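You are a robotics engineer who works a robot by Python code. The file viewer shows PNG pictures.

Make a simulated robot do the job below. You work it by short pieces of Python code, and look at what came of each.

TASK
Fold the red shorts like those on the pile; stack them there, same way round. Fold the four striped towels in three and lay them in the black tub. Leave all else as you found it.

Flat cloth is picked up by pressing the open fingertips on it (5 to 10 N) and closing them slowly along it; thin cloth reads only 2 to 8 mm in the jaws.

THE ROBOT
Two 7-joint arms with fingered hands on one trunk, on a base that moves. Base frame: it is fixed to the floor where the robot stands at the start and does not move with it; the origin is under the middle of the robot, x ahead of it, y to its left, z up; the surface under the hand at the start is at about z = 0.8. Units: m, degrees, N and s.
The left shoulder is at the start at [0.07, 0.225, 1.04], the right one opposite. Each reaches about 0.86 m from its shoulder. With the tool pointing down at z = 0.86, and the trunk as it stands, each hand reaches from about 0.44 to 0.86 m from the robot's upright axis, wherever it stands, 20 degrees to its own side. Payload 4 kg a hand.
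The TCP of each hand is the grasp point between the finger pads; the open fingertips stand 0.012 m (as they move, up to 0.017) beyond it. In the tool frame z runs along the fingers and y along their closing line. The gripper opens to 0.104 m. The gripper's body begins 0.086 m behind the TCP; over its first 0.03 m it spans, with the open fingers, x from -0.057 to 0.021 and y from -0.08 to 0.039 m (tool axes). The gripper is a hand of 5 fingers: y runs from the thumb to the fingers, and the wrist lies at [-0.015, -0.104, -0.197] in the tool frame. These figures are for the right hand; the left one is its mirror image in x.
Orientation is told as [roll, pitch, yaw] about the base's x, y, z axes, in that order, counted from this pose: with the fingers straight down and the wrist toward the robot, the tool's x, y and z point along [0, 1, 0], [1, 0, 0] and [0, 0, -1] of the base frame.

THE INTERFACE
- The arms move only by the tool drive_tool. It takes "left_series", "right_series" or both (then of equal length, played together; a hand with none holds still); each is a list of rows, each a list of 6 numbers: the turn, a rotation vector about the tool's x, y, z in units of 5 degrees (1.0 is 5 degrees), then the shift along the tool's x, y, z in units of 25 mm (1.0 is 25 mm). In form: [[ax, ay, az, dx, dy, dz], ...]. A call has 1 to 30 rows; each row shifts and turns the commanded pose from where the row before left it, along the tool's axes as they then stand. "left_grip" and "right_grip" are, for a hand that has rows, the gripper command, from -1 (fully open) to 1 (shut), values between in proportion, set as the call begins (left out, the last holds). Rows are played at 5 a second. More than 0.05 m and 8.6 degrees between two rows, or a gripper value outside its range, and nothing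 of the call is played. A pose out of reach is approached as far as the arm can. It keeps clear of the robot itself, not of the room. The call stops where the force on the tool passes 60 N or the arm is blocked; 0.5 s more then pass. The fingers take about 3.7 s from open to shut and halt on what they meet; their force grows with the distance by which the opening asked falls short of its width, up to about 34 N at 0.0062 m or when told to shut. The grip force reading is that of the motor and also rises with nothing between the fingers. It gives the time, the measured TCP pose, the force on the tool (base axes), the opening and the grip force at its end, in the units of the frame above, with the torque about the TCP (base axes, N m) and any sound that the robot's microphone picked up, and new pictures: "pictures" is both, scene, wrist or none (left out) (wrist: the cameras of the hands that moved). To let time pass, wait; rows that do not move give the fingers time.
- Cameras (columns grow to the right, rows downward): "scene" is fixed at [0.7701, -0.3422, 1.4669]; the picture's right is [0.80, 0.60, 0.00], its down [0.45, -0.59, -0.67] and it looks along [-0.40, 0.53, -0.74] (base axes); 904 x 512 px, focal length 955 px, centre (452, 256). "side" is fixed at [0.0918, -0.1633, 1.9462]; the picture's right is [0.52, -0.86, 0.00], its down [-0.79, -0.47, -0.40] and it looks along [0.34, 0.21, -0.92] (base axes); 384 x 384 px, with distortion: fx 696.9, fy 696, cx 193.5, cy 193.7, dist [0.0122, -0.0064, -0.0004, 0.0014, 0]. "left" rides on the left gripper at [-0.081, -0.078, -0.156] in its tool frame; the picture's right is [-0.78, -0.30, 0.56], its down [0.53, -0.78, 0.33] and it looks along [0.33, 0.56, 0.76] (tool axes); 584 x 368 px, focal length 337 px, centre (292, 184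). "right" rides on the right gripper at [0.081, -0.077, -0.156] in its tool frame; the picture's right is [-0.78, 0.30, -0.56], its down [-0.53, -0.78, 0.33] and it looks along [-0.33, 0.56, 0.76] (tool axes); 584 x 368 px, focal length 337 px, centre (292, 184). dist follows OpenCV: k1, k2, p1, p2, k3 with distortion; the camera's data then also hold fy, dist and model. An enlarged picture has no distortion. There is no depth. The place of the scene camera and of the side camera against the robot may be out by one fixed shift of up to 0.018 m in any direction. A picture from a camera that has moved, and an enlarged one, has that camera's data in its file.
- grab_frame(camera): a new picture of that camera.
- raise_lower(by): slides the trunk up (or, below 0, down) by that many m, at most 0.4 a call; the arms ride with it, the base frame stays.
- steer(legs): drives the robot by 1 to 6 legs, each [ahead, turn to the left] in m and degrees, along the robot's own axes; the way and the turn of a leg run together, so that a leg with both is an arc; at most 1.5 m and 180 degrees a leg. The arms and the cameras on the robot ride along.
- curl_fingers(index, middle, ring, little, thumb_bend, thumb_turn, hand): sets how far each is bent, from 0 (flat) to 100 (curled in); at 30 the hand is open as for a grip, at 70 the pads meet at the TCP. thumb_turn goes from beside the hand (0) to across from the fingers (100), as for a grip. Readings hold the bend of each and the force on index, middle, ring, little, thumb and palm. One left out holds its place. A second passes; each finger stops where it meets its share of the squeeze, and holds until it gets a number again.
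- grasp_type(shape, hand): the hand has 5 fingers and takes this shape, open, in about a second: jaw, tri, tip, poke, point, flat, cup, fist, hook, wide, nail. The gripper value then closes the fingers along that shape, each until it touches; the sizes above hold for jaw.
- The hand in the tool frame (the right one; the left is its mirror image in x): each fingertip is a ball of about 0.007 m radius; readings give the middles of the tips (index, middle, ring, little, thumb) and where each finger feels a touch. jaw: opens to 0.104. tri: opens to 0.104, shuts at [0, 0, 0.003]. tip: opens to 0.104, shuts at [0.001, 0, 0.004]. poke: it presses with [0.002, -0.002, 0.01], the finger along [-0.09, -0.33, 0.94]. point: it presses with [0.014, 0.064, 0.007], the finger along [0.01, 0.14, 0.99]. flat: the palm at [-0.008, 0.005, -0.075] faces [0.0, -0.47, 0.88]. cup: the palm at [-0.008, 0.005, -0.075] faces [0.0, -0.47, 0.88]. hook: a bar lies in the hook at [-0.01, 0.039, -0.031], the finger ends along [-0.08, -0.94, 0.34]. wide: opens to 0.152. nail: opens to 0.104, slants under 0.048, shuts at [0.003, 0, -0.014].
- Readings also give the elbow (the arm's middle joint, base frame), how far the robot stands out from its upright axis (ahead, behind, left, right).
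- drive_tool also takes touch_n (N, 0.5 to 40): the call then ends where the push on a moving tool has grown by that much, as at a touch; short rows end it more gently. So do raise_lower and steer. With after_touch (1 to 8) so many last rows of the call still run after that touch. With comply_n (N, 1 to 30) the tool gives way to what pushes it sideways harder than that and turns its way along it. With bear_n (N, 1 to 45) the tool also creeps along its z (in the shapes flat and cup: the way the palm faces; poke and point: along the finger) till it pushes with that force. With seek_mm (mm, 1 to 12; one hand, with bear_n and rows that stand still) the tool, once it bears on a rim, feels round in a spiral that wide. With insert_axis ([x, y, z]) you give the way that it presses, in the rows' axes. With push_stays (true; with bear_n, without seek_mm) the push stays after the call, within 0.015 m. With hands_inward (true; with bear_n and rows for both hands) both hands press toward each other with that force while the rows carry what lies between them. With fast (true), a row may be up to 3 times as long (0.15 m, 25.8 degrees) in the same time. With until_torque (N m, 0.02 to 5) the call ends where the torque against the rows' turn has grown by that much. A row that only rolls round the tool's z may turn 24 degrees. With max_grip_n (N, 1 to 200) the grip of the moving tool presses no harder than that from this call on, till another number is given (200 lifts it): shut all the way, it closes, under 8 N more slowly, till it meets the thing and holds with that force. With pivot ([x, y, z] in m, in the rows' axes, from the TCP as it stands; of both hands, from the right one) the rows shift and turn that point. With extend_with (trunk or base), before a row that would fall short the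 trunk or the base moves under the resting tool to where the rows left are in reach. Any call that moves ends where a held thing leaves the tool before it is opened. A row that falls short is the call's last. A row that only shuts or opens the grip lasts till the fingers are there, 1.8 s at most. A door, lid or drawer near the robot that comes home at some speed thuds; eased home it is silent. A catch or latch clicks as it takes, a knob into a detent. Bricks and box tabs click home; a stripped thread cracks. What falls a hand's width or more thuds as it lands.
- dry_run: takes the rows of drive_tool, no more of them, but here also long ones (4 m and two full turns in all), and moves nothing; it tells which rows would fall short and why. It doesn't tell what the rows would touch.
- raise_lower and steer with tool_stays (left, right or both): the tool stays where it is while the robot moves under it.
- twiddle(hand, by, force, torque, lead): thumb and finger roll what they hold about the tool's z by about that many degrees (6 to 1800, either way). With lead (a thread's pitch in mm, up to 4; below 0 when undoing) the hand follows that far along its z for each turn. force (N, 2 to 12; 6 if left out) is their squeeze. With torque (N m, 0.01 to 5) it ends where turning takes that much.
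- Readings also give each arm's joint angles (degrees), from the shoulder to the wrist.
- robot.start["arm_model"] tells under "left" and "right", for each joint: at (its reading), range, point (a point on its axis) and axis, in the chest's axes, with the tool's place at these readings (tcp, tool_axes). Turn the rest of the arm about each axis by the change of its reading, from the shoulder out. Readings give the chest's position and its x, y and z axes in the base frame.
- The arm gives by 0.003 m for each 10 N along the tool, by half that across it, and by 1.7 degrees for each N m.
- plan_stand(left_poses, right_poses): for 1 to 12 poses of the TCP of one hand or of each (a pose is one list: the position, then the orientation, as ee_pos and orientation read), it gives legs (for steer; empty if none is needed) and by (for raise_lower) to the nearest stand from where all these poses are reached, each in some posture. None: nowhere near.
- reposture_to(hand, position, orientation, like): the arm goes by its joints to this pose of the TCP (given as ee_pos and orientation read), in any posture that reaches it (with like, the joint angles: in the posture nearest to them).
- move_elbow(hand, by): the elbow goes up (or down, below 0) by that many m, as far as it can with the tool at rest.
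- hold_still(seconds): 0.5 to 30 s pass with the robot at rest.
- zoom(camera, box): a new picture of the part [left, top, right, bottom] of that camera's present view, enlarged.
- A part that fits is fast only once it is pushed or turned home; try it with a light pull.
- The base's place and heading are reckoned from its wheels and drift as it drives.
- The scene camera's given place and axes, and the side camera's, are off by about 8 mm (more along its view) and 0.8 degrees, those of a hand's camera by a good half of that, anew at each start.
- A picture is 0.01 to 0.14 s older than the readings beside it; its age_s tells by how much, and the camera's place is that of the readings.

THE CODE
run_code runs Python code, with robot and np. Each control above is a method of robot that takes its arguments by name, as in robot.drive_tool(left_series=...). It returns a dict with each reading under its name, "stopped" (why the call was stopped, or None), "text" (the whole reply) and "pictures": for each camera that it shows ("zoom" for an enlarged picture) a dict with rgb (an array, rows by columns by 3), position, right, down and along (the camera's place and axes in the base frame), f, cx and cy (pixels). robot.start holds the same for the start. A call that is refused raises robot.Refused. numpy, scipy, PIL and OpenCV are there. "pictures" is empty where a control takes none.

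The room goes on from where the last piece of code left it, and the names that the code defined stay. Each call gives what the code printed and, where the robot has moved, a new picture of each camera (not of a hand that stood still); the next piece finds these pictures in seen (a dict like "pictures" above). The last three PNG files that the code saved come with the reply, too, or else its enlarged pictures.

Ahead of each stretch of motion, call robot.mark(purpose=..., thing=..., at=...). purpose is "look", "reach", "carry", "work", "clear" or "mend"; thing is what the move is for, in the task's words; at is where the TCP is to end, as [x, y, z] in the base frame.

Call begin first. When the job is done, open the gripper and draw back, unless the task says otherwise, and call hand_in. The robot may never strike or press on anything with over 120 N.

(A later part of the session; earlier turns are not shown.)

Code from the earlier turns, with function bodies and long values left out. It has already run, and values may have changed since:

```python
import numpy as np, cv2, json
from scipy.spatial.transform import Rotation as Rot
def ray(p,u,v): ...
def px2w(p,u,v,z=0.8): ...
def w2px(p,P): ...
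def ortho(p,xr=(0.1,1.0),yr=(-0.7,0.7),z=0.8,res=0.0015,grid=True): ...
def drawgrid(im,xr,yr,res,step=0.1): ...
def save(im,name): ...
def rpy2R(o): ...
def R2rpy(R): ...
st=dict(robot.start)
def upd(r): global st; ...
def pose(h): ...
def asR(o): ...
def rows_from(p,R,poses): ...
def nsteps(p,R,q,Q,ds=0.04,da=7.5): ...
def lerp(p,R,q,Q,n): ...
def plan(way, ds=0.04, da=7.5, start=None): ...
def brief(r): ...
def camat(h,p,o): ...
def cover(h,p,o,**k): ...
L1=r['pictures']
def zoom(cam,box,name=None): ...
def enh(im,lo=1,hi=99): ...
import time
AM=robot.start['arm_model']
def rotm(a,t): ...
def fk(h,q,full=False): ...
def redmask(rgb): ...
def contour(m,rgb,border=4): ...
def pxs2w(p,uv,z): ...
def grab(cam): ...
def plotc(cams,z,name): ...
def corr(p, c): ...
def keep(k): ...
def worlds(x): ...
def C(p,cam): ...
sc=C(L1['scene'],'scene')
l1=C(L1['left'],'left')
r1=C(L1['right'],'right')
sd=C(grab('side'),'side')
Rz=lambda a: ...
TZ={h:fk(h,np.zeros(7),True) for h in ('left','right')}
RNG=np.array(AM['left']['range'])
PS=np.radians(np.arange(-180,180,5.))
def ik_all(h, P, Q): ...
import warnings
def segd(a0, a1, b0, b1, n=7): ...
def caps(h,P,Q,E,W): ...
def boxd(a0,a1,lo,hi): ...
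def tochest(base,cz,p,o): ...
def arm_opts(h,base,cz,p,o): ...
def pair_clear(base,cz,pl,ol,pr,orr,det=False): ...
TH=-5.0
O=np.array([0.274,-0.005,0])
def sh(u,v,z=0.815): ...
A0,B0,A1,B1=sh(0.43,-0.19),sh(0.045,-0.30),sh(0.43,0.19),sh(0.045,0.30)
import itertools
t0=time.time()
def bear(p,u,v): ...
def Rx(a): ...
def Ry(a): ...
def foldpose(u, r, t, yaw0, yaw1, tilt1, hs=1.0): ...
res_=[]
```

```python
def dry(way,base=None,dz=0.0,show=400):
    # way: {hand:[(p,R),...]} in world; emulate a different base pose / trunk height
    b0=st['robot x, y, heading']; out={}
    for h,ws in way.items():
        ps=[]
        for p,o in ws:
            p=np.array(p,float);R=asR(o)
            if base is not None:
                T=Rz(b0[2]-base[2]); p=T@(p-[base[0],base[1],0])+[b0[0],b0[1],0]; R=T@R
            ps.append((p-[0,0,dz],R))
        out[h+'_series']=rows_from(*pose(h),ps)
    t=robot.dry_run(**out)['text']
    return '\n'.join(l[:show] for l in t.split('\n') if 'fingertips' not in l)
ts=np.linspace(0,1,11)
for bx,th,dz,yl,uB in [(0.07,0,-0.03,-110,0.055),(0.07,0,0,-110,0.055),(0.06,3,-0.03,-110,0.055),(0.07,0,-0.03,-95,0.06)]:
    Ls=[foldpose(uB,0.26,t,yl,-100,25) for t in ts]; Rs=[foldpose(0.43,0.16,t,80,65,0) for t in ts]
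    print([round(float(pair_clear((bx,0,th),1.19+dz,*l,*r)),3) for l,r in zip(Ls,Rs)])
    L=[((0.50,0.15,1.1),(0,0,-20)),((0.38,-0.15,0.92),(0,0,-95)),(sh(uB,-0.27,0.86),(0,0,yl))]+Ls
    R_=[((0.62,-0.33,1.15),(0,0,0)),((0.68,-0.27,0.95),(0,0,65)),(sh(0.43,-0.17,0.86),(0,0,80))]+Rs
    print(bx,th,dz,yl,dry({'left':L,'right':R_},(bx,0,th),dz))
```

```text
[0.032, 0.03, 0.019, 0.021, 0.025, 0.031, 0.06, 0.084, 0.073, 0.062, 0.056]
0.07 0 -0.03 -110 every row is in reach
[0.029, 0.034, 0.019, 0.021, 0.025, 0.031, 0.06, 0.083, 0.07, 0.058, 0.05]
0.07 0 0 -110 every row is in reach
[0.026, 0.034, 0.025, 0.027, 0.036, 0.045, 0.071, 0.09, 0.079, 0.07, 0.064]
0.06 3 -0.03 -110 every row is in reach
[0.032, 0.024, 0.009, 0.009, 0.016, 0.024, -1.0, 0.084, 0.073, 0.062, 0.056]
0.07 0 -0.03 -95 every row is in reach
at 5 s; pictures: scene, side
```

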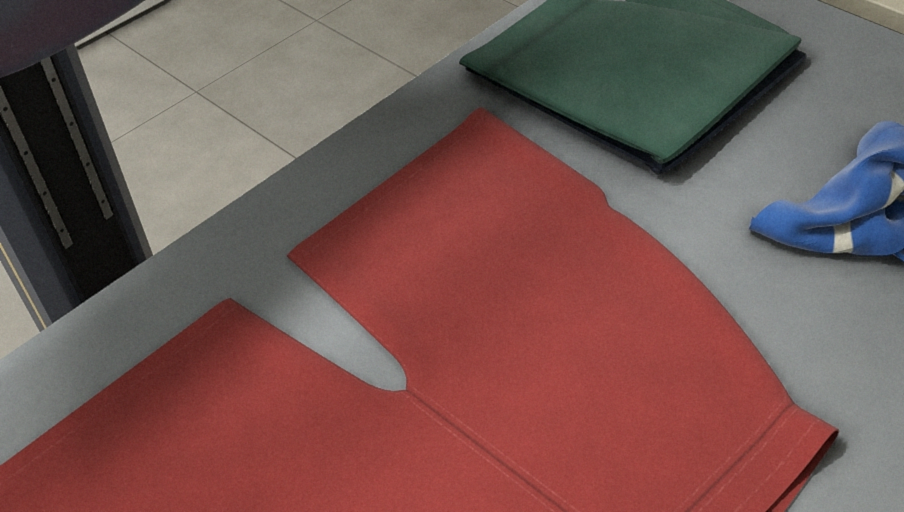

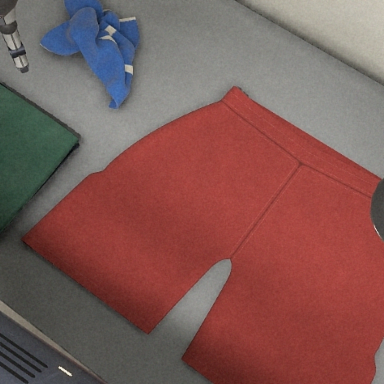

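```python
def drive(way=None,ds=0.04,da=7.5,quiet=False,hold=0,**kw):
    pl=plan(way,ds,da)
    for k in pl: pl[k]=pl[k]+[[0.]*6]*hold
    n=len(next(iter(pl.values()))); k=int(np.ceil(n/30)); sz=int(np.ceil(n/k))
    for i in range(0,n,sz):
        r=upd(robot.drive_tool(**{h:v[i:i+sz] for h,v in pl.items()},**kw))
        kw={a:b for a,b in kw.items() if not a.endswith('_grip')}
        if r['stopped']: break
    if not quiet or r['stopped']: brief(r)
    if 'short' in r['text'] or 'sound' in r['text']: print([l for l in r['text'].split('\n') if 'short' in l or 'sound' in l])
    return r
def smooth(pts,n=2):
    # Chaikin corner cutting on (p,R) waypoints, ends kept
    pts=[(np.array(p,float),asR(o)) for p,o in pts]
    def mix(a,b,t): return (a[0]+(b[0]-a[0])*t, a[1]@Rot.from_rotvec(Rot.from_matrix(a[1].T@b[1]).as_rotvec()*t).as_matrix())
    for _ in range(n):
        q=[pts[0]]
        for i,(a,b) in enumerate(zip(pts[:-1],pts[1:])):
            if i>0: q.append(mix(a,b,.25))
            if i<len(pts)-2: q.append(mix(a,b,.75))
        pts=q+[pts[-1]]
    return pts
def resample(paths,ds=0.04,da=7.0):
    # paths {hand:[(p,R)...]} same length, incl. start; even steps by the slowest hand
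    hs=list(paths); m=len(paths[hs[0]]); cost=[0]
    for i in range(1,m):
        cost.append(cost[-1]+1e-6+max(max(np.linalg.norm(paths[h][i][0]-paths[h][i-1][0])/ds,np.degrees(Rot.from_matrix(paths[h][i-1][1].T@paths[h][i][1]).magnitude())/da) for h in hs))
    cost=np.array(cost); n=max(1,int(np.ceil(cost[-1]))); out={h:[] for h in hs}
    for s in np.linspace(0,cost[-1],n+1)[1:]:
        i=min(max(np.searchsorted(cost,s-1e-9),1),m-1); t=(s-cost[i-1])/(cost[i]-cost[i-1])
        for h in hs:
            a,b=paths[h][i-1],paths[h][i]
            out[h].append((a[0]+(b[0]-a[0])*t,a[1]@Rot.from_rotvec(Rot.from_matrix(a[1].T@b[1]).as_rotvec()*t).as_matrix()))
    return out
def flowway(way,ds=0.04,da=7.0,sm=2):
    return resample({h:smooth([pose(h)]+list(w),sm) for h,w in way.items()},ds,da)
def flow(way,ds=0.04,da=7.0,sm=2,check=True,**kw):
    w=flowway(way,ds,da,sm)
    if check:
        n=len(next(iter(w.values()))); idx=sorted(set(np.linspace(0,n-1,min(n,30)).round().astype(int)))
        t=dry({h:[v[i] for i in idx] for h,v in w.items()})
        if 'every row is in reach' not in t: raise RuntimeError('not moved: '+t)
    return drive(w,ds=0.049,da=8.5,**kw)
G=lambda w: float(np.clip(1-w/0.052,-1,1))
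PA=sh(0.437,-0.170,0.85); PB=sh(0.052,-0.281,0.85)
robot.mark(purpose='reach',thing='red shorts, right side seam',at=PB.tolist())
r=upd(robot.steer(legs=[[0.062,1.5]])); brief(r)
way={'left':[((0.52,0.12,1.12),(0,0,-20)),((0.38,-0.17,0.93),(0,0,-98)),(PB,(0,0,-110))],
     'right':[((0.60,-0.33,1.17),(0,0,0)),((0.68,-0.27,0.95),(0,0,68)),(PA,(0,0,82))]}
r=flow(way,left_grip=G(0.046),right_grip=G(0.046),pictures='both')
print(r['left_fingertips'],r['right_fingertips'])
```

```text
stopped: None t 6.5
  left [0.4741, 0.3125, 1.2701] [0.0, 0.0, 66.5] F [1.5, -0.8, -0.2] w 0.1037 gf 0.0 ff [0.0, 0.0, 0.0, 0.0, 0.0, 0.0] q [155.8, 46.7, -118.5, 109.5, 101.6, -115.1, 109.4] elb [0.226, 0.459, 1.404]
  right [0.4908, -0.2879, 1.271] [-0.1, 0.2, -63.5] F [0.6, 0.7, -1.4] w 0.1037 gf 0.0 ff [0.0, 0.1, 0.0, 0.1, 0.1, 0.0] q [155.9, 46.8, -118.5, 109.2, 101.8, -115.2, 109.2] elb [0.251, -0.448, 1.404]
  chest [0.0633, 0.0008, 1.1902] base [0.0652, -0.001, 1.7]
stopped: None t 12.6
  left [0.3001, -0.2894, 0.8501] [0.1, 0.1, -109.9] F [0.8, 0.7, -0.3] w 0.046 gf 0.0 ff [0.1, 0.0, 0.0, 0.0, 0.0, 0.0] q [64.7, -19.0, -96.6, 84.8, 70.6, -53.2, -7.8] elb [0.404, 0.109, 1.057]
  right [0.6934, -0.2115, 0.8508] [0.1, -0.2, 82.0] F [0.1, 0.9, 0.3] w 0.0454 gf 0.1 ff [0.0, 0.0, 0.0, 0.0, 0.1, 0.0] q [82.6, 37.9, -105.0, 57.1, 135.0, -57.5, -79.3] elb [0.413, -0.402, 1.149]
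  chest [0.0621, 0.0008, 1.1893] base [0.0649, -0.001, 1.7]
[[-0.0056, 0.03, 0.0034], [0.0106, 0.0301, 0.0026], [0.0275, 0.0305, 0.0005], [0.0421, 0.0332, -0.0117], [0.0, -0.0309, 0.0024]] [[0.0054, 0.0306, 0.0039], [-0.0104, 0.0296, 0.0043], [-0.0264, 0.031, 0.0001], [-0.0421, 0.0336, -0.0116], [-0.0001, -0.0309, 0.0036]]
at 13 s; pictures: scene, right, left, side
```

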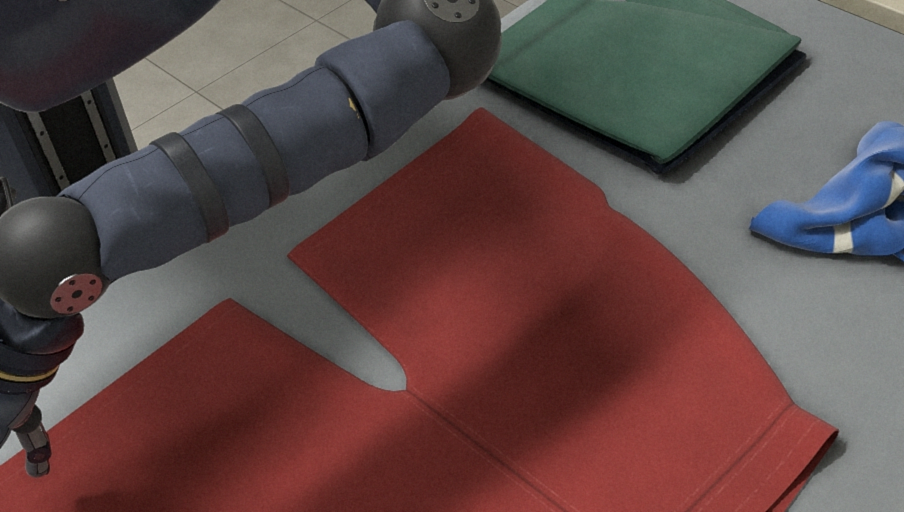

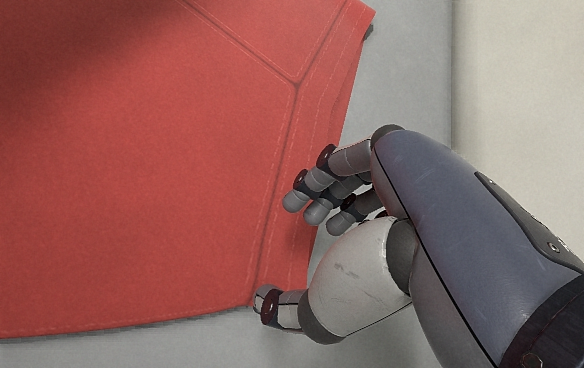

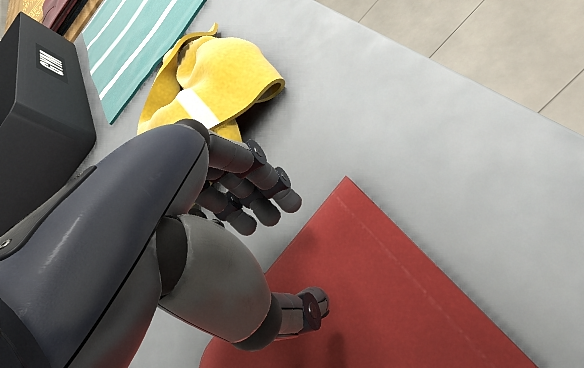

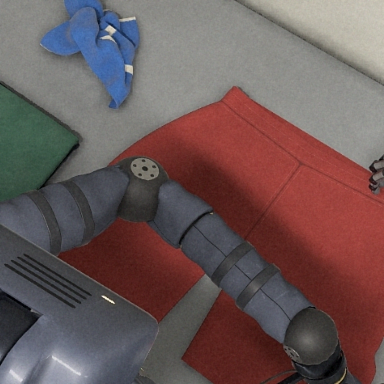

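```python
def tipsw(h):
    p,R=pose(h); return p+np.array(st[h+'_fingertips'])@R.T
def w2o(P,xr,yr,res): return (int(round((yr[1]-P[1])/res)),int(round((xr[1]-P[0])/res)))
def local(pic,cam,c,half=0.12,z=0.804,pts=(),res=0.0005):
    xr=(c[0]-half,c[0]+half); yr=(c[1]-half,c[1]+half)
    im=drawgrid(ortho(C(pic,cam),xr,yr,z,res,grid=False),xr,yr,res,0.05)
    for P in pts: cv2.circle(im,w2o(P,xr,yr,res),int(0.007/res),(0,255,255),1)
    return im
save(np.hstack([local(seen[h],h,pose(h)[0],pts=tipsw(h)) for h in ('left','right')]),'a.png')
T1=seen['left']
```

```text
at 13 s; pictures: a.png
```

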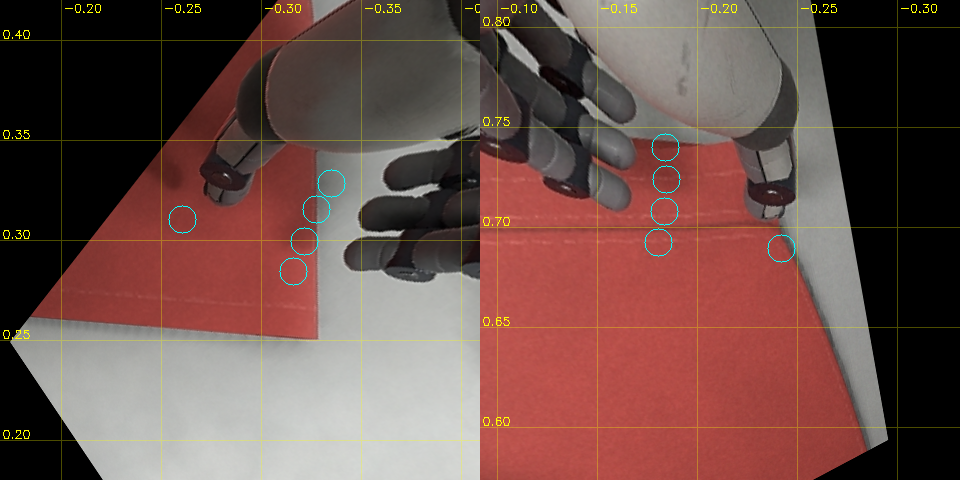

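```python
robot.mark(purpose='reach',thing='red shorts, right side seam',at=[0.300,-0.292,0.813])
r=drive({'left':[((0.300,-0.292,0.822),(0,0,-110))],'right':[((0.695,-0.210,0.822),(0,0,82))]},ds=0.015)
Z=[[0.]*6]
r=upd(robot.drive_tool(left_series=Z*5,right_series=Z*5,bear_n=7,pictures='wrist')); brief(r); print(r['text'])
```

```text
stopped: None t 13.2
  left [0.3012, -0.2906, 0.8418] [0.1, 0.1, -109.8] F [0.0, 0.0, -1.1] w 0.046 gf 0.0 ff [0.1, 0.0, 0.0, 0.0, 0.0, 0.0] q [65.6, -19.3, -98.6, 83.8, 71.7, -50.9, -7.7] elb [0.406, 0.107, 1.061]
  right [0.6952, -0.2117, 0.8361] [-0.2, 0.1, 82.0] F [-1.4, -1.4, 0.6] w 0.0454 gf 0.1 ff [0.0, 0.0, 0.1, 0.0, 0.1, 0.0] q [81.2, 37.0, -105.0, 55.6, 134.9, -56.6, -80.5] elb [0.414, -0.398, 1.142]
  chest [0.0627, 0.0004, 1.1892] base [0.0649, -0.001, 1.7]
["left hand out of reach, approached as far as the arm can: row 1 (row 1: the arm would meet the robot's body; short by 0.006 m and 0.0 degrees)"]
stopped: None t 14.5
  left [0.3, -0.2908, 0.8278] [0.1, 0.1, -109.8] F [-0.8, 0.6, 0.5] w 0.046 gf 0.0 ff [0.0, 0.0, 0.0, 0.0, 0.0, 0.1] q [64.1, -19.4, -99.8, 82.6, 71.0, -49.7, -8.6] elb [0.402, 0.107, 1.053]
  right [0.6944, -0.2124, 0.8226] [-0.2, 0.1, 82.0] F [0.9, -0.2, -0.9] w 0.0454 gf 0.1 ff [0.2, 0.0, 0.1, 0.0, 0.0, 0.0] q [79.3, 36.3, -104.3, 54.1, 134.8, -56.3, -81.8] elb [0.415, -0.394, 1.133]
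  chest [0.0623, 0.0004, 1.1892] base [0.0649, -0.001, 1.7]
time_s: 14.5
left_ee_pos: [0.3, -0.2908, 0.8278]
left_orientation: [0.1, 0.1, -109.8]
left_ft_force: [-0.8, 0.6, 0.5]
left_mean force: [-0.09, 0.54, 0.23]
left_ft_torque: [-0.13, -0.09, 0.16]
left_width: 0.046
left_finger_force: 0.0
left_shape: jaw
left_bend: [53.0, 53.0, 52.0, 52.0, 52.0, 100.0]
left_finger forces: [0.0, 0.0, 0.0, 0.0, 0.0, 0.1]
left_fingertips: [[-0.0056, 0.03, 0.0034], [0.0106, 0.0301, 0.0026], [0.0275, 0.0305, 0.0005], [0.0421, 0.0332, -0.0117], [0.0, -0.0309, 0.0024]]
left_joint angles: [64.1, -19.4, -99.8, 82.6, 71.0, -49.7, -8.6]
left_elbow: [0.402, 0.107, 1.053]
right_ee_pos: [0.6944, -0.2124, 0.8226]
right_orientation: [-0.2, 0.1, 82.0]
right_ft_force: [0.9, -0.2, -0.9]
right_mean force: [0.73, 0.03, -0.2]
right_ft_torque: [0.37, 0.52, 0.24]
right_width: 0.0454
right_finger_force: 0.1
right_shape: jaw
right_bend: [52.0, 52.0, 52.0, 52.0, 53.0, 100.0]
right_finger forces: [0.2, 0.0, 0.1, 0.0, 0.0, 0.0]
right_fingertips: [[0.0054, 0.0306, 0.0039], [-0.0104, 0.0296, 0.0043], [-0.0264, 0.031, 0.0001], [-0.0421, 0.0336, -0.0116], [-0.0001, -0.0309, 0.0036]]
right_joint angles: [79.3, 36.3, -104.3, 54.1, 134.8, -56.3, -81.8]
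right_elbow: [0.415, -0.394, 1.133]
left joints allow a turn about the tool's z of: [0.0, -30.0]
right joints allow a turn about the tool's z of: [40.0, -30.0]
trunk travel left (down, up): [-0.685, 0.255]
robot x, y, heading: [0.0649, -0.001, 1.7]
stands out: [0.69, 0.27, 0.31, 0.48]
chest position: [0.0623, 0.0004, 1.1892]
chest axes: [[0.9996, 0.028, -0.0002], [-0.028, 0.9996, 0.0002], [0.0002, -0.0002, 1.0]]
at 15 s; pictures: scene, right, left, side
```

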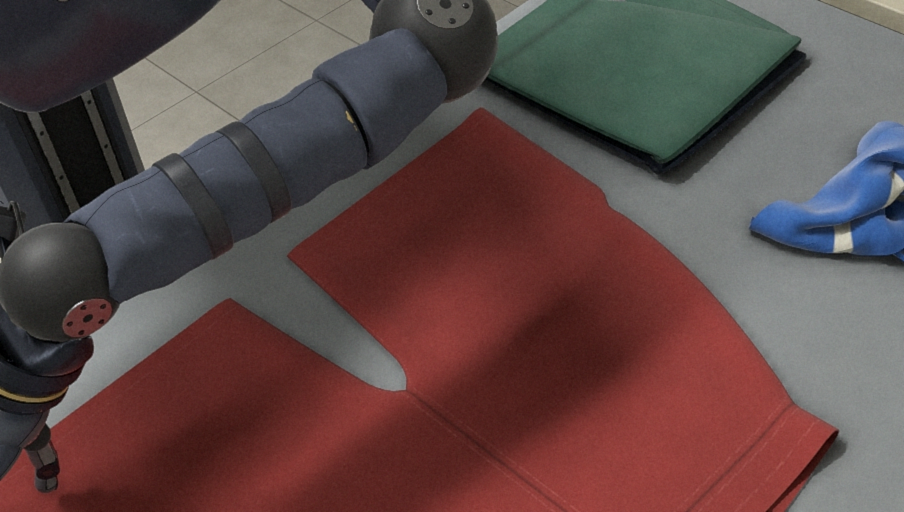

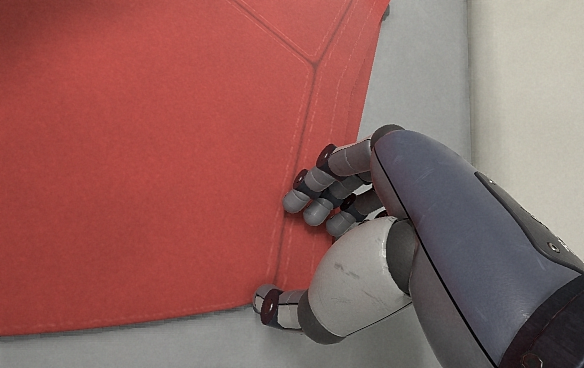

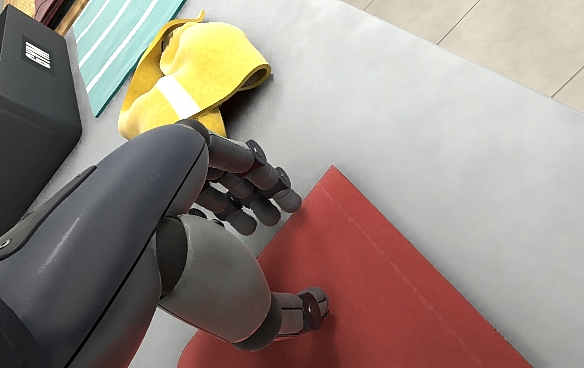

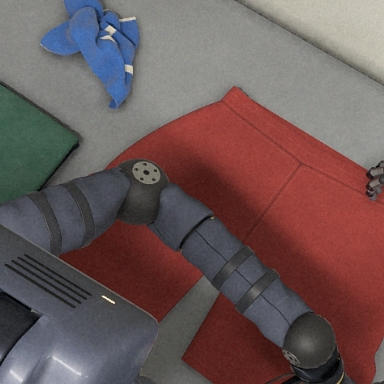

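```python
def uv(p):
    q=Rz(-TH)@(np.array(p)-O); return q[:2]
print(uv(pose('left')[0]),uv(pose('right')[0]))
Ls=[foldpose(0.058,0.262,t,-110,-100,25) for t in ts]; Rs=[foldpose(0.437,0.15,t,82,68,0) for t in ts]
L=[((0.300,-0.291,0.820),(0,0,-110)),((0.300,-0.291,0.810),(0,0,-110))]+Ls
R_=[((0.695,-0.211,0.816),(0,0,82)),((0.695,-0.211,0.810),(0,0,82))]+Rs
w=resample({'left':[pose('left')]+[(np.array(p),asR(o)) for p,o in L],'right':[pose('right')]+[(np.array(p),asR(o)) for p,o in R_]},ds=0.03)
print(len(w['left'])); print(dry({'left':L,'right':R_},show=900)); print(dry(w,show=900))
```

```text
[ 0.051 -0.282] [ 0.437 -0.17 ]
27
left hand would fall short: row 2 (row 2: the arm would meet the robot's body; short by 0.007 m and 0.0 degrees; another posture of the arm reaches the last pose; with extend_with the robot looks for a place from which the rows are in reach)
every row is in reach
at 15 s; pictures: scene, side
```

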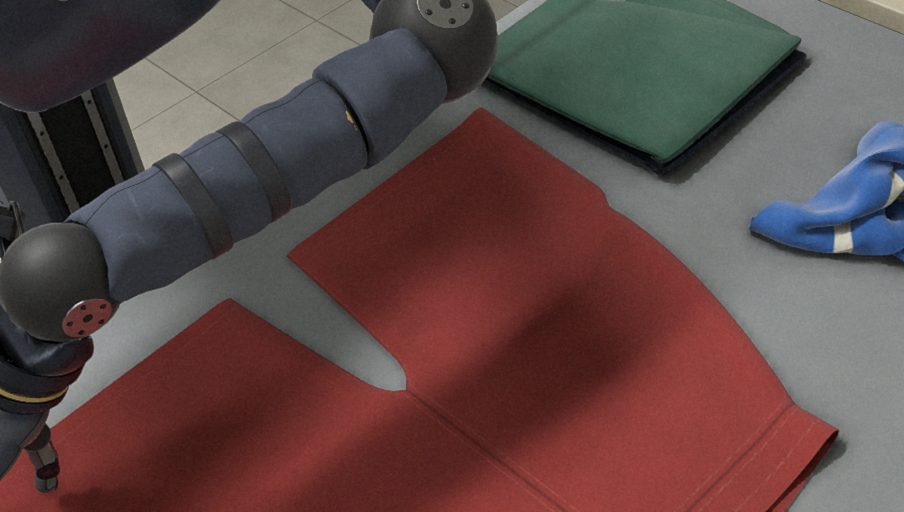

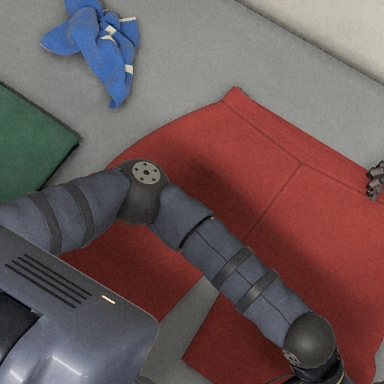

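```python
for p,o in [((0.300,-0.288),(0,0,-110)),((0.300,-0.289),(0,0,-103)),((0.300,-0.289),(0,0,-117)),((0.307,-0.289),(0,0,-110)),((0.300,-0.289),(0,3,-110)),((0.300,-0.289),(-3,0,-110))]:
    print(p,o,dry({'left':[((*p,0.821),o),((*p,0.814),o),((*p,0.808),o)]},show=150))
```

```text
(0.3, -0.288) (0, 0, -110) every row is in reach
(0.3, -0.289) (0, 0, -103) every row is in reach
(0.3, -0.289) (0, 0, -117) left hand would fall short: row 1, 2, 3 (row 1: the arm would meet the robot's body; short by 0.004 m and 4.0 degrees; the last pose is in reach with 
(0.307, -0.289) (0, 0, -110) every row is in reach
(0.3, -0.289) (0, 3, -110) left hand would fall short: row 1, 2, 3 (row 1: the arm would meet the robot's body; short by 0.006 m and 3.0 degrees; the last pose is in reach with 
(0.3, -0.289) (-3, 0, -110) left hand would fall short: row 2 (row 2: the arm would meet the robot's body; short by 0.007 m and 0.0 degrees; the last pose is in reach with the tr
at 15 s; pictures: scene, side
```

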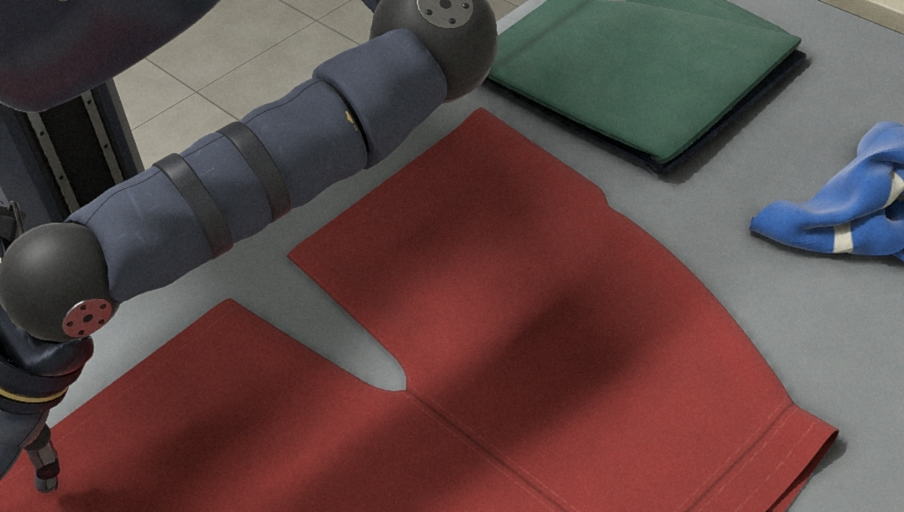

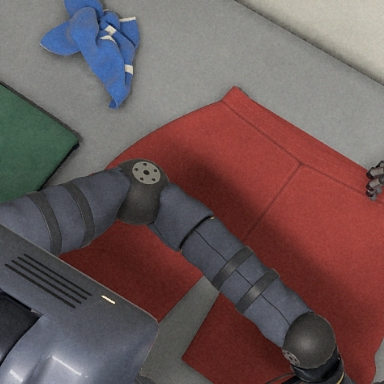

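```python
r=drive({'left':[((0.300,-0.289,0.820),(0,0,-104))],'right':[((0.695,-0.211,0.819),(0,0,82))]},ds=0.015,hold=6,bear_n=7,pictures='wrist')
print(r['left_mean force'],r['right_mean force'],r['left_fingertips'],r['right_fingertips'])
```

```text
stopped: None t 16.4
  left [0.2993, -0.2886, 0.8134] [0.0, -0.3, -104.4] F [2.0, 0.2, 9.0] w 0.0433 gf 0.1 ff [0.0, 0.1, 0.0, 0.0, 0.0, 0.0] q [62.2, -18.3, -101.4, 83.8, 64.2, -48.3, -0.3] elb [0.399, 0.113, 1.043]
  right [0.6951, -0.2092, 0.8128] [-0.2, -0.6, 82.0] F [0.8, -0.1, 6.6] w 0.0464 gf 0.0 ff [0.1, 0.0, 0.0, 0.1, 0.0, 0.0] q [77.4, 35.2, -102.9, 51.7, 135.3, -56.5, -83.4] elb [0.416, -0.389, 1.124]
  chest [0.061, 0.0011, 1.1893] base [0.0649, -0.001, 1.7]
[1.52, -0.37, 5.83] [0.82, 0.38, 5.74] [[-0.0059, 0.0304, 0.0042], [0.0115, 0.0296, 0.004], [0.0275, 0.0305, 0.0005], [0.0421, 0.0332, -0.0117], [0.0, -0.0309, 0.0024]] [[0.0054, 0.0306, 0.0039], [-0.0115, 0.0289, 0.0039], [-0.0264, 0.031, 0.0001], [-0.0421, 0.0336, -0.0116], [-0.0001, -0.0309, 0.0036]]
at 16 s; pictures: scene, right, left, side
```

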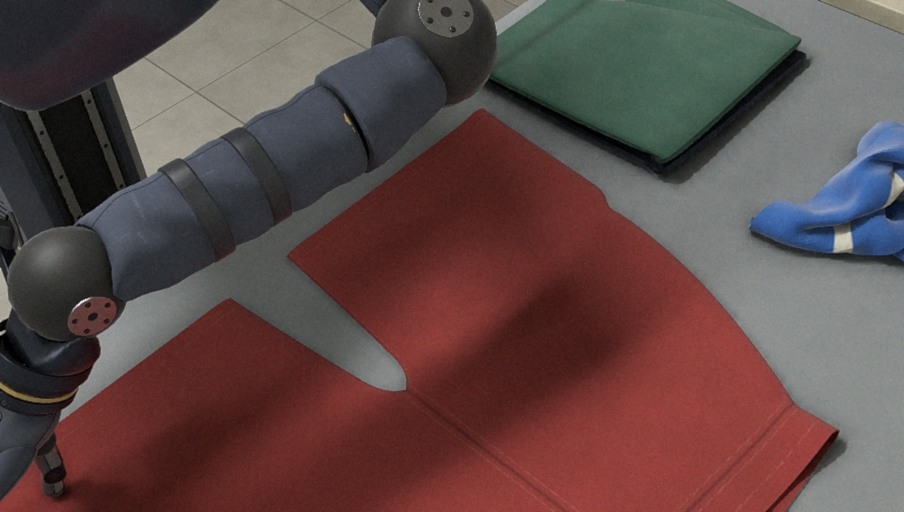

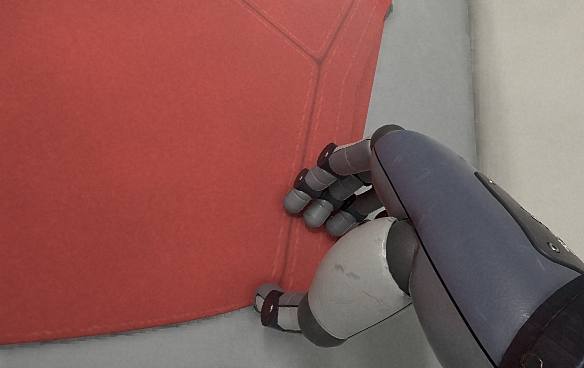

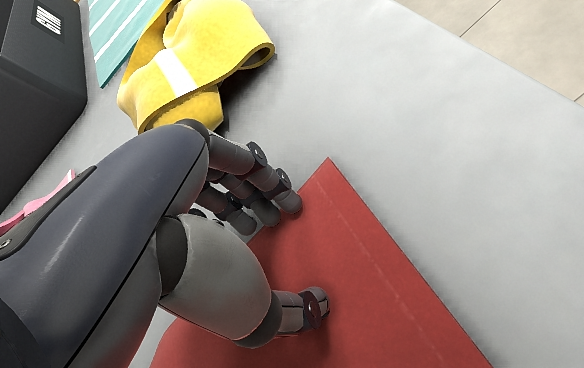

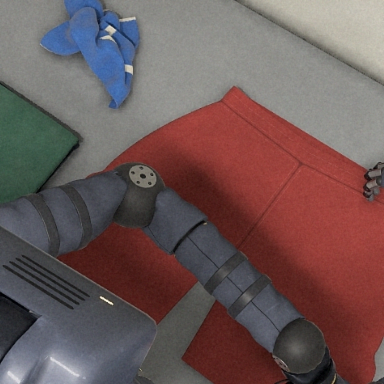

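```python
robot.mark(purpose='reach',thing='red shorts, pinch the right side seam',at=[0.304,-0.270,0.813])
rows=lambda s:[[0,0,0,0,s*0.0024/0.025,0]]*8+Z*3
r=upd(robot.drive_tool(left_series=rows(-1),right_series=rows(1),left_grip=1,right_grip=1,bear_n=7,pictures='wrist')); brief(r)
print(r['left_fingertips'],r['right_fingertips'])
a=zoom('left',[180,130,400,340]);b=zoom('right',[190,130,410,340]); save(np.hstack([a['rgb'],b['rgb']]),'a.png')
```

```text
stopped: None t 19.2
  left [0.3048, -0.2705, 0.8137] [0.1, -0.3, -104.3] F [3.3, 0.5, 7.0] w 0.0 gf 34.2 ff [0.0, 0.0, 0.1, 0.0, 0.0, 0.1] q [62.8, -15.1, -101.2, 87.4, 63.8, -48.4, 0.1] elb [0.4061, 0.131, 1.042]
  right [0.6981, -0.1889, 0.8135] [0.0, -0.5, 82.0] F [-0.4, -0.3, 7.7] w 0.0 gf 34.0 ff [0.0, 0.1, 0.0, 0.0, 0.0, 0.1] q [77.5, 33.2, -102.7, 51.6, 134.3, -55.7, -81.3] elb [0.422, -0.379, 1.123]
  chest [0.061, 0.0014, 1.1893] base [0.065, -0.001, 1.7]
[[-0.0066, 0.0043, 0.0042], [0.0068, 0.0036, 0.0024], [0.0281, 0.0013, 0.0016], [0.0423, 0.0017, -0.0121], [-0.0003, -0.0096, 0.0031]] [[0.0066, 0.0041, 0.0052], [-0.0097, 0.0046, 0.0041], [-0.0278, 0.0, -0.0001], [-0.0418, 0.0018, -0.0128], [0.0005, -0.0114, 0.0029]]
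at 19 s; pictures: scene, right, left, side, a.png
```

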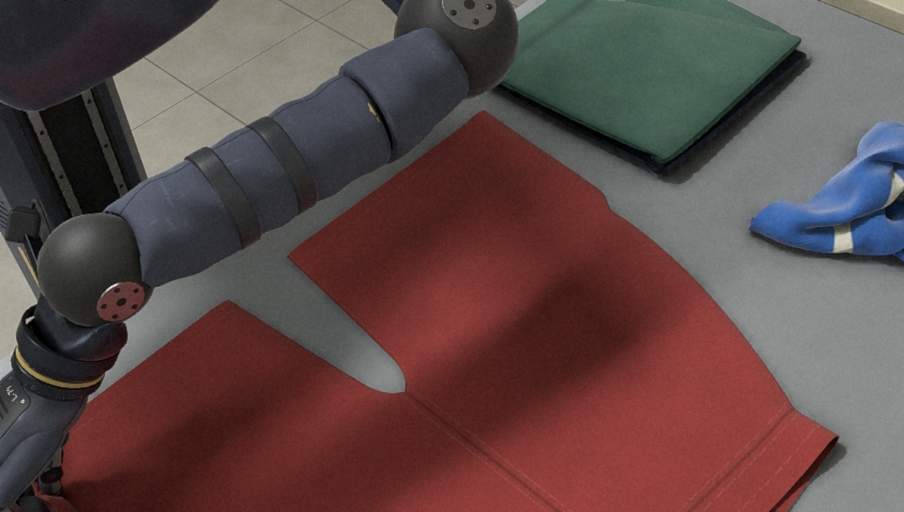

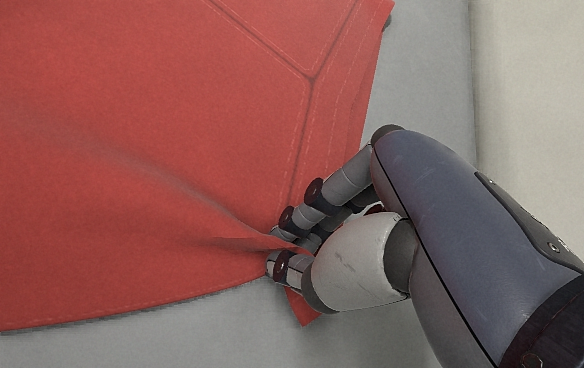

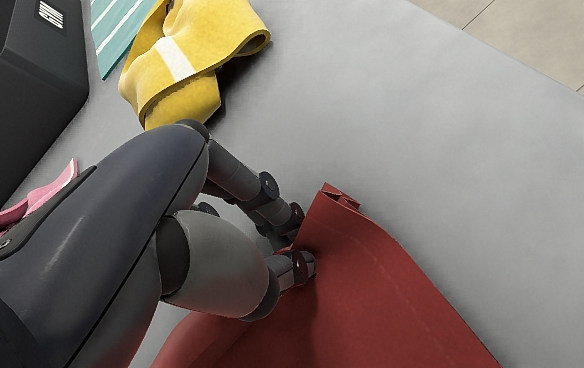

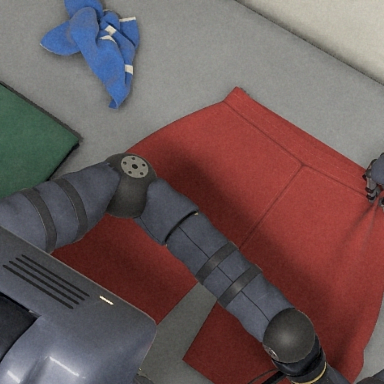

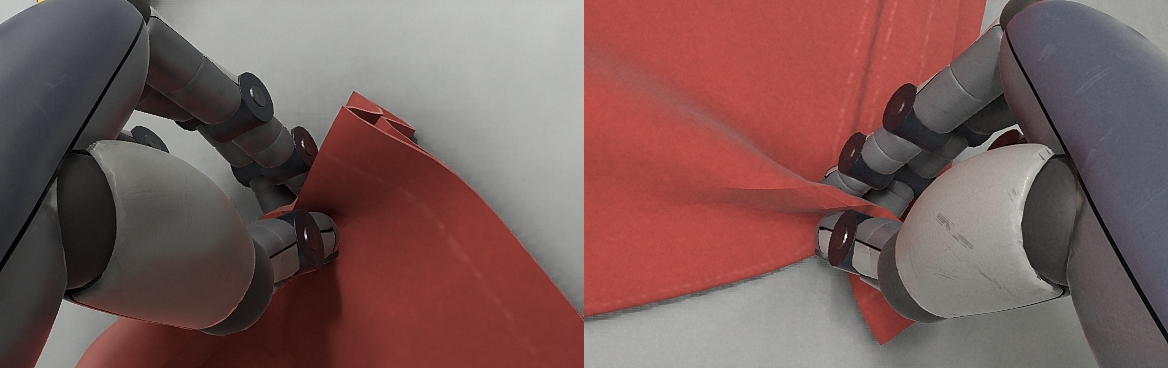

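```python
print(uv(pose('left')[0]),uv(pose('right')[0]))
def foldpose(u,r,t,yaw0,yaw1,tilt1,hs=1.0,z0=0.815,v0=0.0,mixc=0.5):
    a=np.pi*t; v=-r*np.cos(a); zc=r*np.sin(a); zt=r-abs(v); z=(mixc*zc+(1-mixc)*zt)*hs
    R=Rz(TH)@Rx(-tilt1*max(0,2*t-1))@Rz(-TH)@rpy2R((0,0,yaw0+(yaw1-yaw0)*t))
    return sh(u,v+v0,z0+z),R
tt=np.linspace(0.05,0.5,10)
Ls=[foldpose(0.055,0.255,t,-104,-100,25,0.97) for t in tt]; Rs=[foldpose(0.438,0.143,t,82,70,0,0.97) for t in tt]
robot.mark(purpose='work',thing='red shorts, fold leg on leg',at=Ls[-1][0].tolist())
r=flow({'left':Ls,'right':Rs},ds=0.024,sm=1,pictures='both')
```

```text
[ 0.054 -0.262] [ 0.439 -0.146]
stopped: None t 23.0
  left [0.33, -0.0111, 1.0594] [-0.2, 0.4, -102.3] F [1.5, -0.2, 0.9] w 0.0 gf 34.1 ff [0.0, 0.0, 0.0, 0.0, 0.0, 0.0] q [80.1, 27.6, -65.3, 134.1, 96.6, -73.8, 2.1] elb [0.42, 0.372, 1.147]
  right [0.7102, -0.0447, 0.9481] [0.0, 0.2, 76.1] F [0.6, -1.6, -1.9] w 0.0 gf 34.5 ff [0.0, 0.0, 0.1, 0.0, 0.0, 0.1] q [93.8, 23.3, -106.5, 62.7, 127.7, -50.8, -49.0] elb [0.452, -0.327, 1.205]
  chest [0.0626, -0.0001, 1.1899] base [0.0649, -0.001, 1.7]
at 23 s; pictures: scene, right, left, side
```

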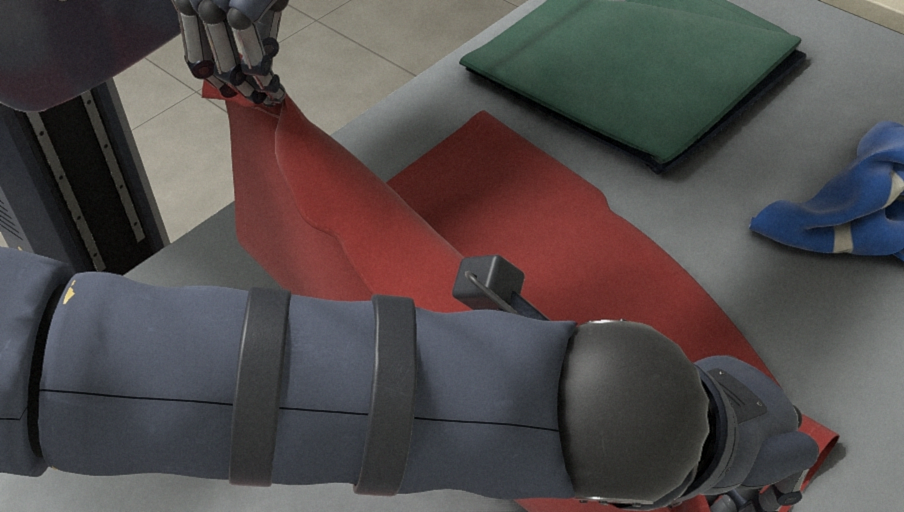

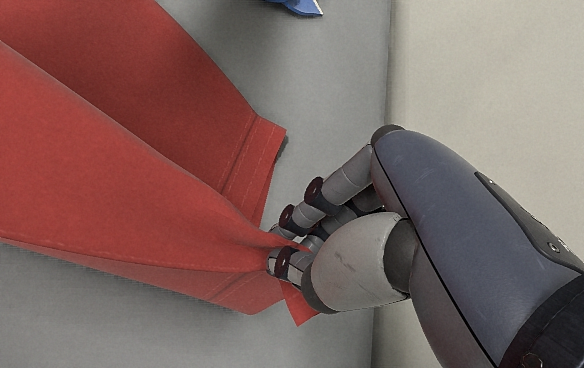

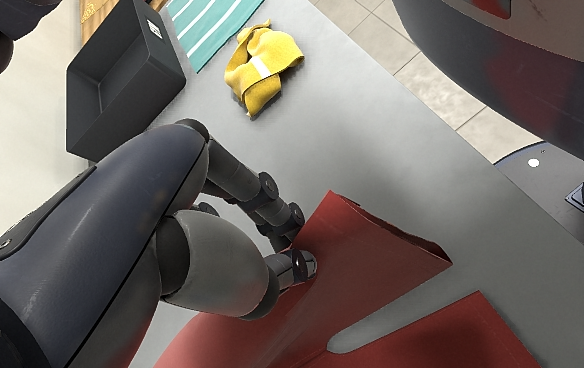

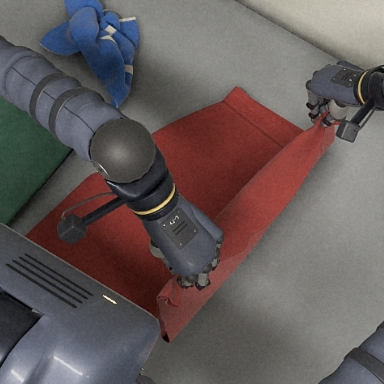

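```python
tt=np.linspace(0.55,1,10)
for tr in (20,10,0):
    Ls=[foldpose(0.055,0.246,t,-104,-100,35,0.95,z0=0.826) for t in tt]; Rs=[foldpose(0.438,0.134,t,82,70,tr,0.93,z0=0.824) for t in tt]
    t=dry(flowway({'left':Ls,'right':Rs},ds=0.024,sm=1)); print(tr,t)
    if 'every' in t: break
robot.mark(purpose='work',thing='red shorts, fold leg on leg',at=Ls[-1][0].tolist())
r=flow({'left':Ls,'right':Rs},ds=0.024,sm=1,pictures='both')
```

```text
20 right hand would fall short: row 14, 15 (row 14: the arm is stretched; short by 0.005 m and 1.0 degrees; the last pose is in reach with the trunk moved by -0.05 m; with extend_with the robot looks for a place from which the rows are in reach)
10 every row is in reach
stopped: None t 28.0
  left [0.3487, 0.2355, 0.8255] [3.4, -35.1, -100.7] F [2.1, 1.3, 1.4] w 0.0 gf 34.4 ff [0.0, 0.0, 0.0, 0.0, 0.0, 0.0] q [22.6, 76.4, -63.0, 104.7, 150.4, -61.3, -121.7] elb [0.162, 0.545, 1.106]
  right [0.7218, 0.0905, 0.8237] [-2.6, 10.0, 69.4] F [-1.6, -0.1, 0.2] w 0.0 gf 33.6 ff [0.0, 0.0, 0.0, 0.0, 0.1, 0.1] q [78.6, -10.4, -107.4, 23.6, 116.2, -50.7, -42.6] elb [0.45, -0.135, 1.121]
  chest [0.0623, 0.0013, 1.1898] base [0.0649, -0.001, 1.7]
at 28 s; pictures: scene, right, left, side
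```

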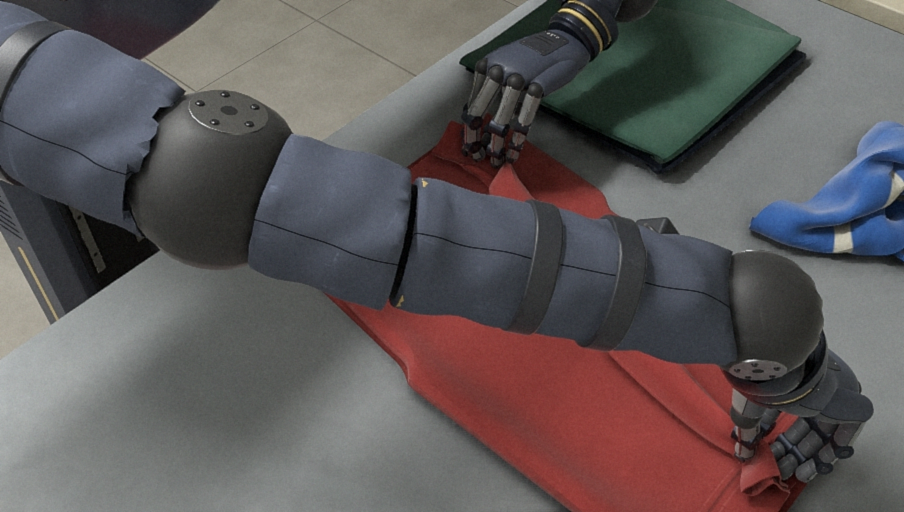

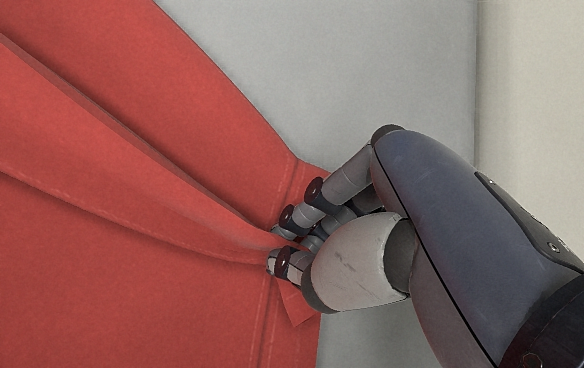

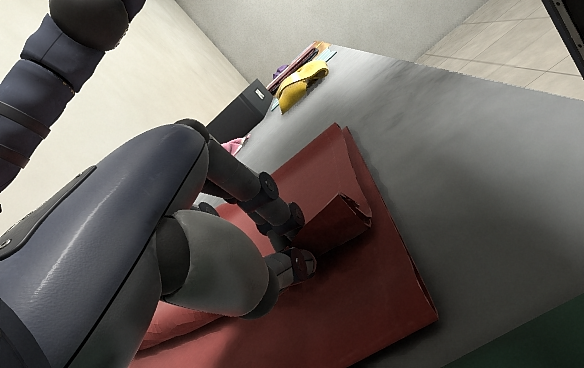

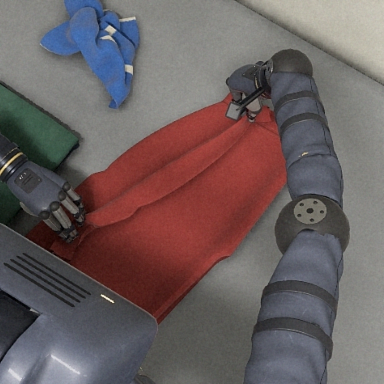

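```python
def topview(cam,xr=(0.15,0.85),yr=(-0.15,0.45),z=0.806,res=0.001,pic=None,step=0.05):
    p=pic if pic is not None else grab(cam)
    return drawgrid(ortho(C(p,cam),xr,yr,z,res,grid=False),xr,yr,res,step)
def outline(im,xr,yr,res,col=(0,255,255)):
    pts=[(0,0.035),(0,0.318),(0.185,0.30),(0.205,0.283),(0.30,0.262),(0.44,0.198),(0.479,0.198),(0.479,0),(0.189,0),(0.17,0.018),(0,0.035)]
    P=np.array([w2o(sh(u,v),xr,yr,res) for u,v in pts]); im=im.copy(); cv2.polylines(im,[P],True,col,1); return im
xr,yr=(0.15,0.85),(-0.15,0.45)
save(np.hstack([outline(topview(c),xr,yr,0.001) for c in ('side','scene')]),'a.png')
z=zoom('side',[40,80,300,340]); save(cv2.resize(z['rgb'],None,fx=2.2,fy=2.2,interpolation=cv2.INTER_CUBIC),'b.png')
```

```text
at 28 s; pictures: a.png, b.png
```

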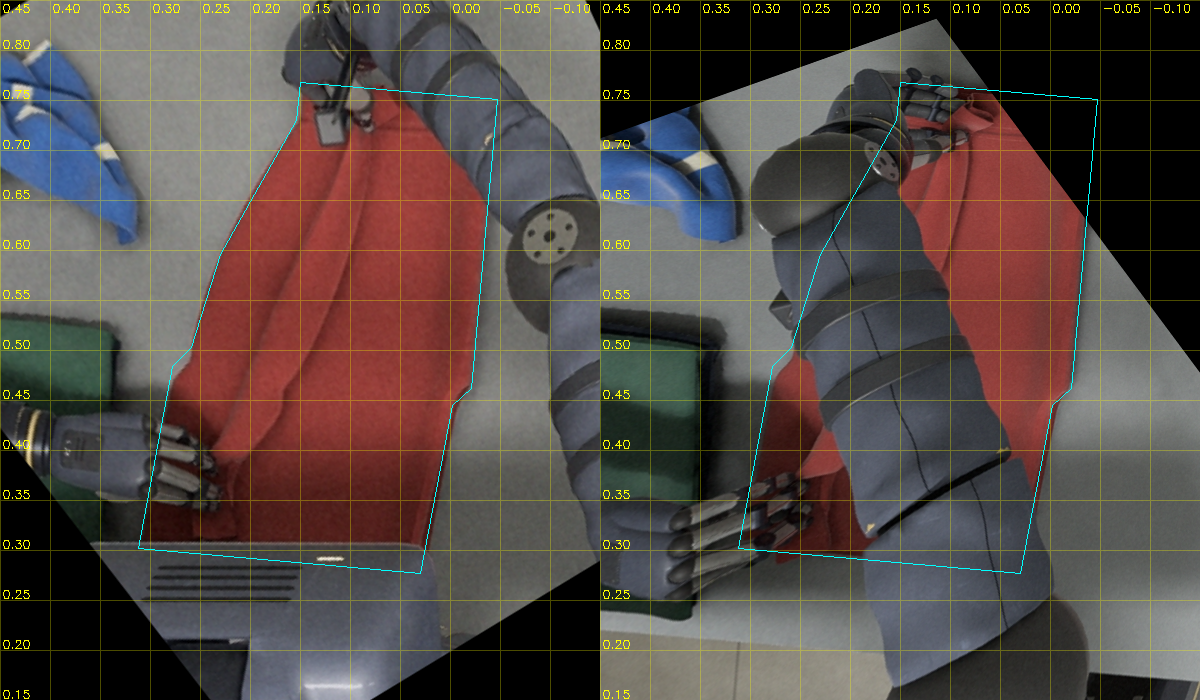

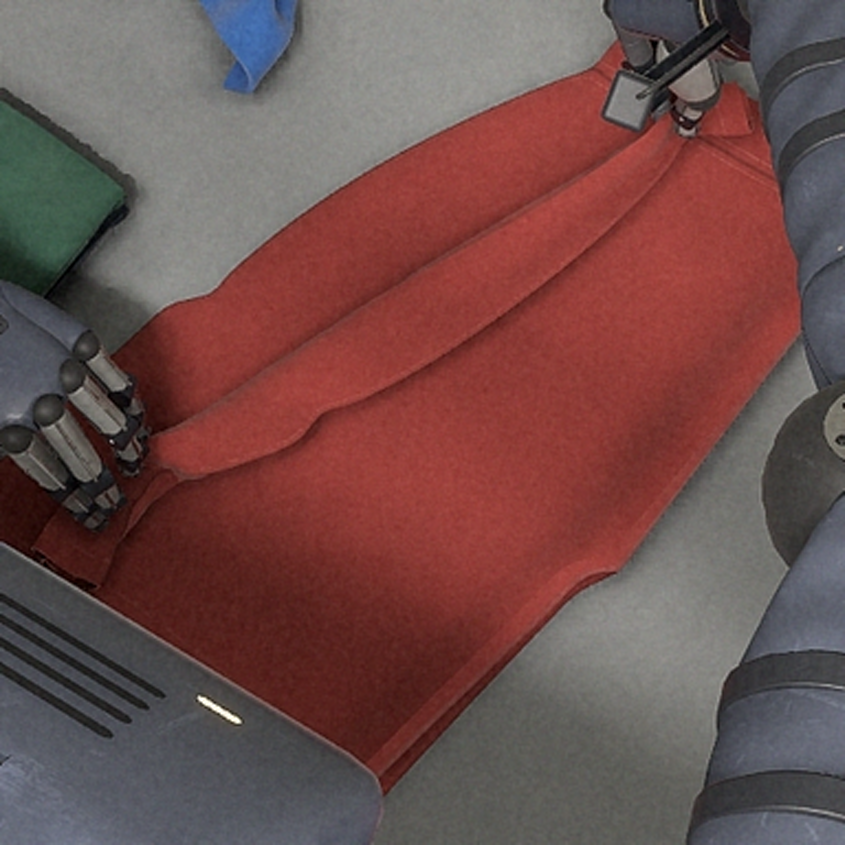

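```python
pl,Rl=pose('left');pr,Rr=pose('right'); V=Rz(TH)@np.array([0,1.,0]); U=Rz(TH)@np.array([1.,0,0]); EZ=np.array([0,0,1.])
robot.mark(purpose='clear',thing='red shorts',at=(pl+0.06*V+0.07*EZ).tolist())
r=upd(robot.drive_tool(left_series=Z*4,right_series=Z*4,left_grip=G(0.028),right_grip=G(0.028))); brief(r)
way={'left':[(pl+0.03*V+0.012*EZ,Rl),(pl+0.06*V+0.035*EZ,Rl),(pl+0.07*V+0.09*EZ,Rl)],
     'right':[(pr+0.03*V+0.012*EZ-0.003*U,(0,2,66)),(pr+0.055*V+0.035*EZ-0.01*U,(0,0,60)),(pr+0.06*V+0.09*EZ-0.02*U,(0,0,55))]}
r=flow(way,ds=0.016,sm=1,pictures='both')
```

```text
stopped: None t 29.7
  left [0.3483, 0.2356, 0.8259] [3.7, -35.2, -101.0] F [0.8, 1.9, 1.7] w 0.0258 gf 0.0 ff [0.1, 0.1, 0.0, 0.1, 0.0, 0.1] q [22.4, 76.5, -62.9, 104.7, 150.6, -61.4, -122.2] elb [0.161, 0.545, 1.106]
  right [0.7222, 0.09, 0.8235] [-2.7, 10.0, 69.4] F [1.0, 0.5, -0.6] w 0.0287 gf 0.0 ff [0.0, 0.1, 0.0, 0.0, 0.1, 0.1] q [78.6, -10.5, -107.3, 23.3, 116.2, -50.7, -42.8] elb [0.449, -0.135, 1.12]
  chest [0.0621, 0.001, 1.1898] base [0.0649, -0.001, 1.7]
stopped: None t 31.7
  left [0.3549, 0.3048, 0.9157] [3.3, -34.8, -100.7] F [0.8, 1.1, 0.9] w 0.0262 gf 0.0 ff [0.0, 0.0, 0.0, 0.0, 0.1, 0.0] q [25.7, 89.4, -57.2, 105.5, 158.4, -73.5, -119.8] elb [0.135, 0.558, 1.177]
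  right [0.7065, 0.152, 0.9141] [0.0, -0.2, 55.4] F [-1.3, -1.5, -1.5] w 0.0287 gf 0.1 ff [0.1, 0.0, 0.1, 0.0, 0.0, 0.0] q [83.9, -2.1, -95.4, 50.3, 89.5, -45.0, -1.4] elb [0.464, -0.181, 1.154]
  chest [0.0618, 0.0009, 1.1906] base [0.0649, -0.001, 1.7]
at 32 s; pictures: scene, right, left, side
```

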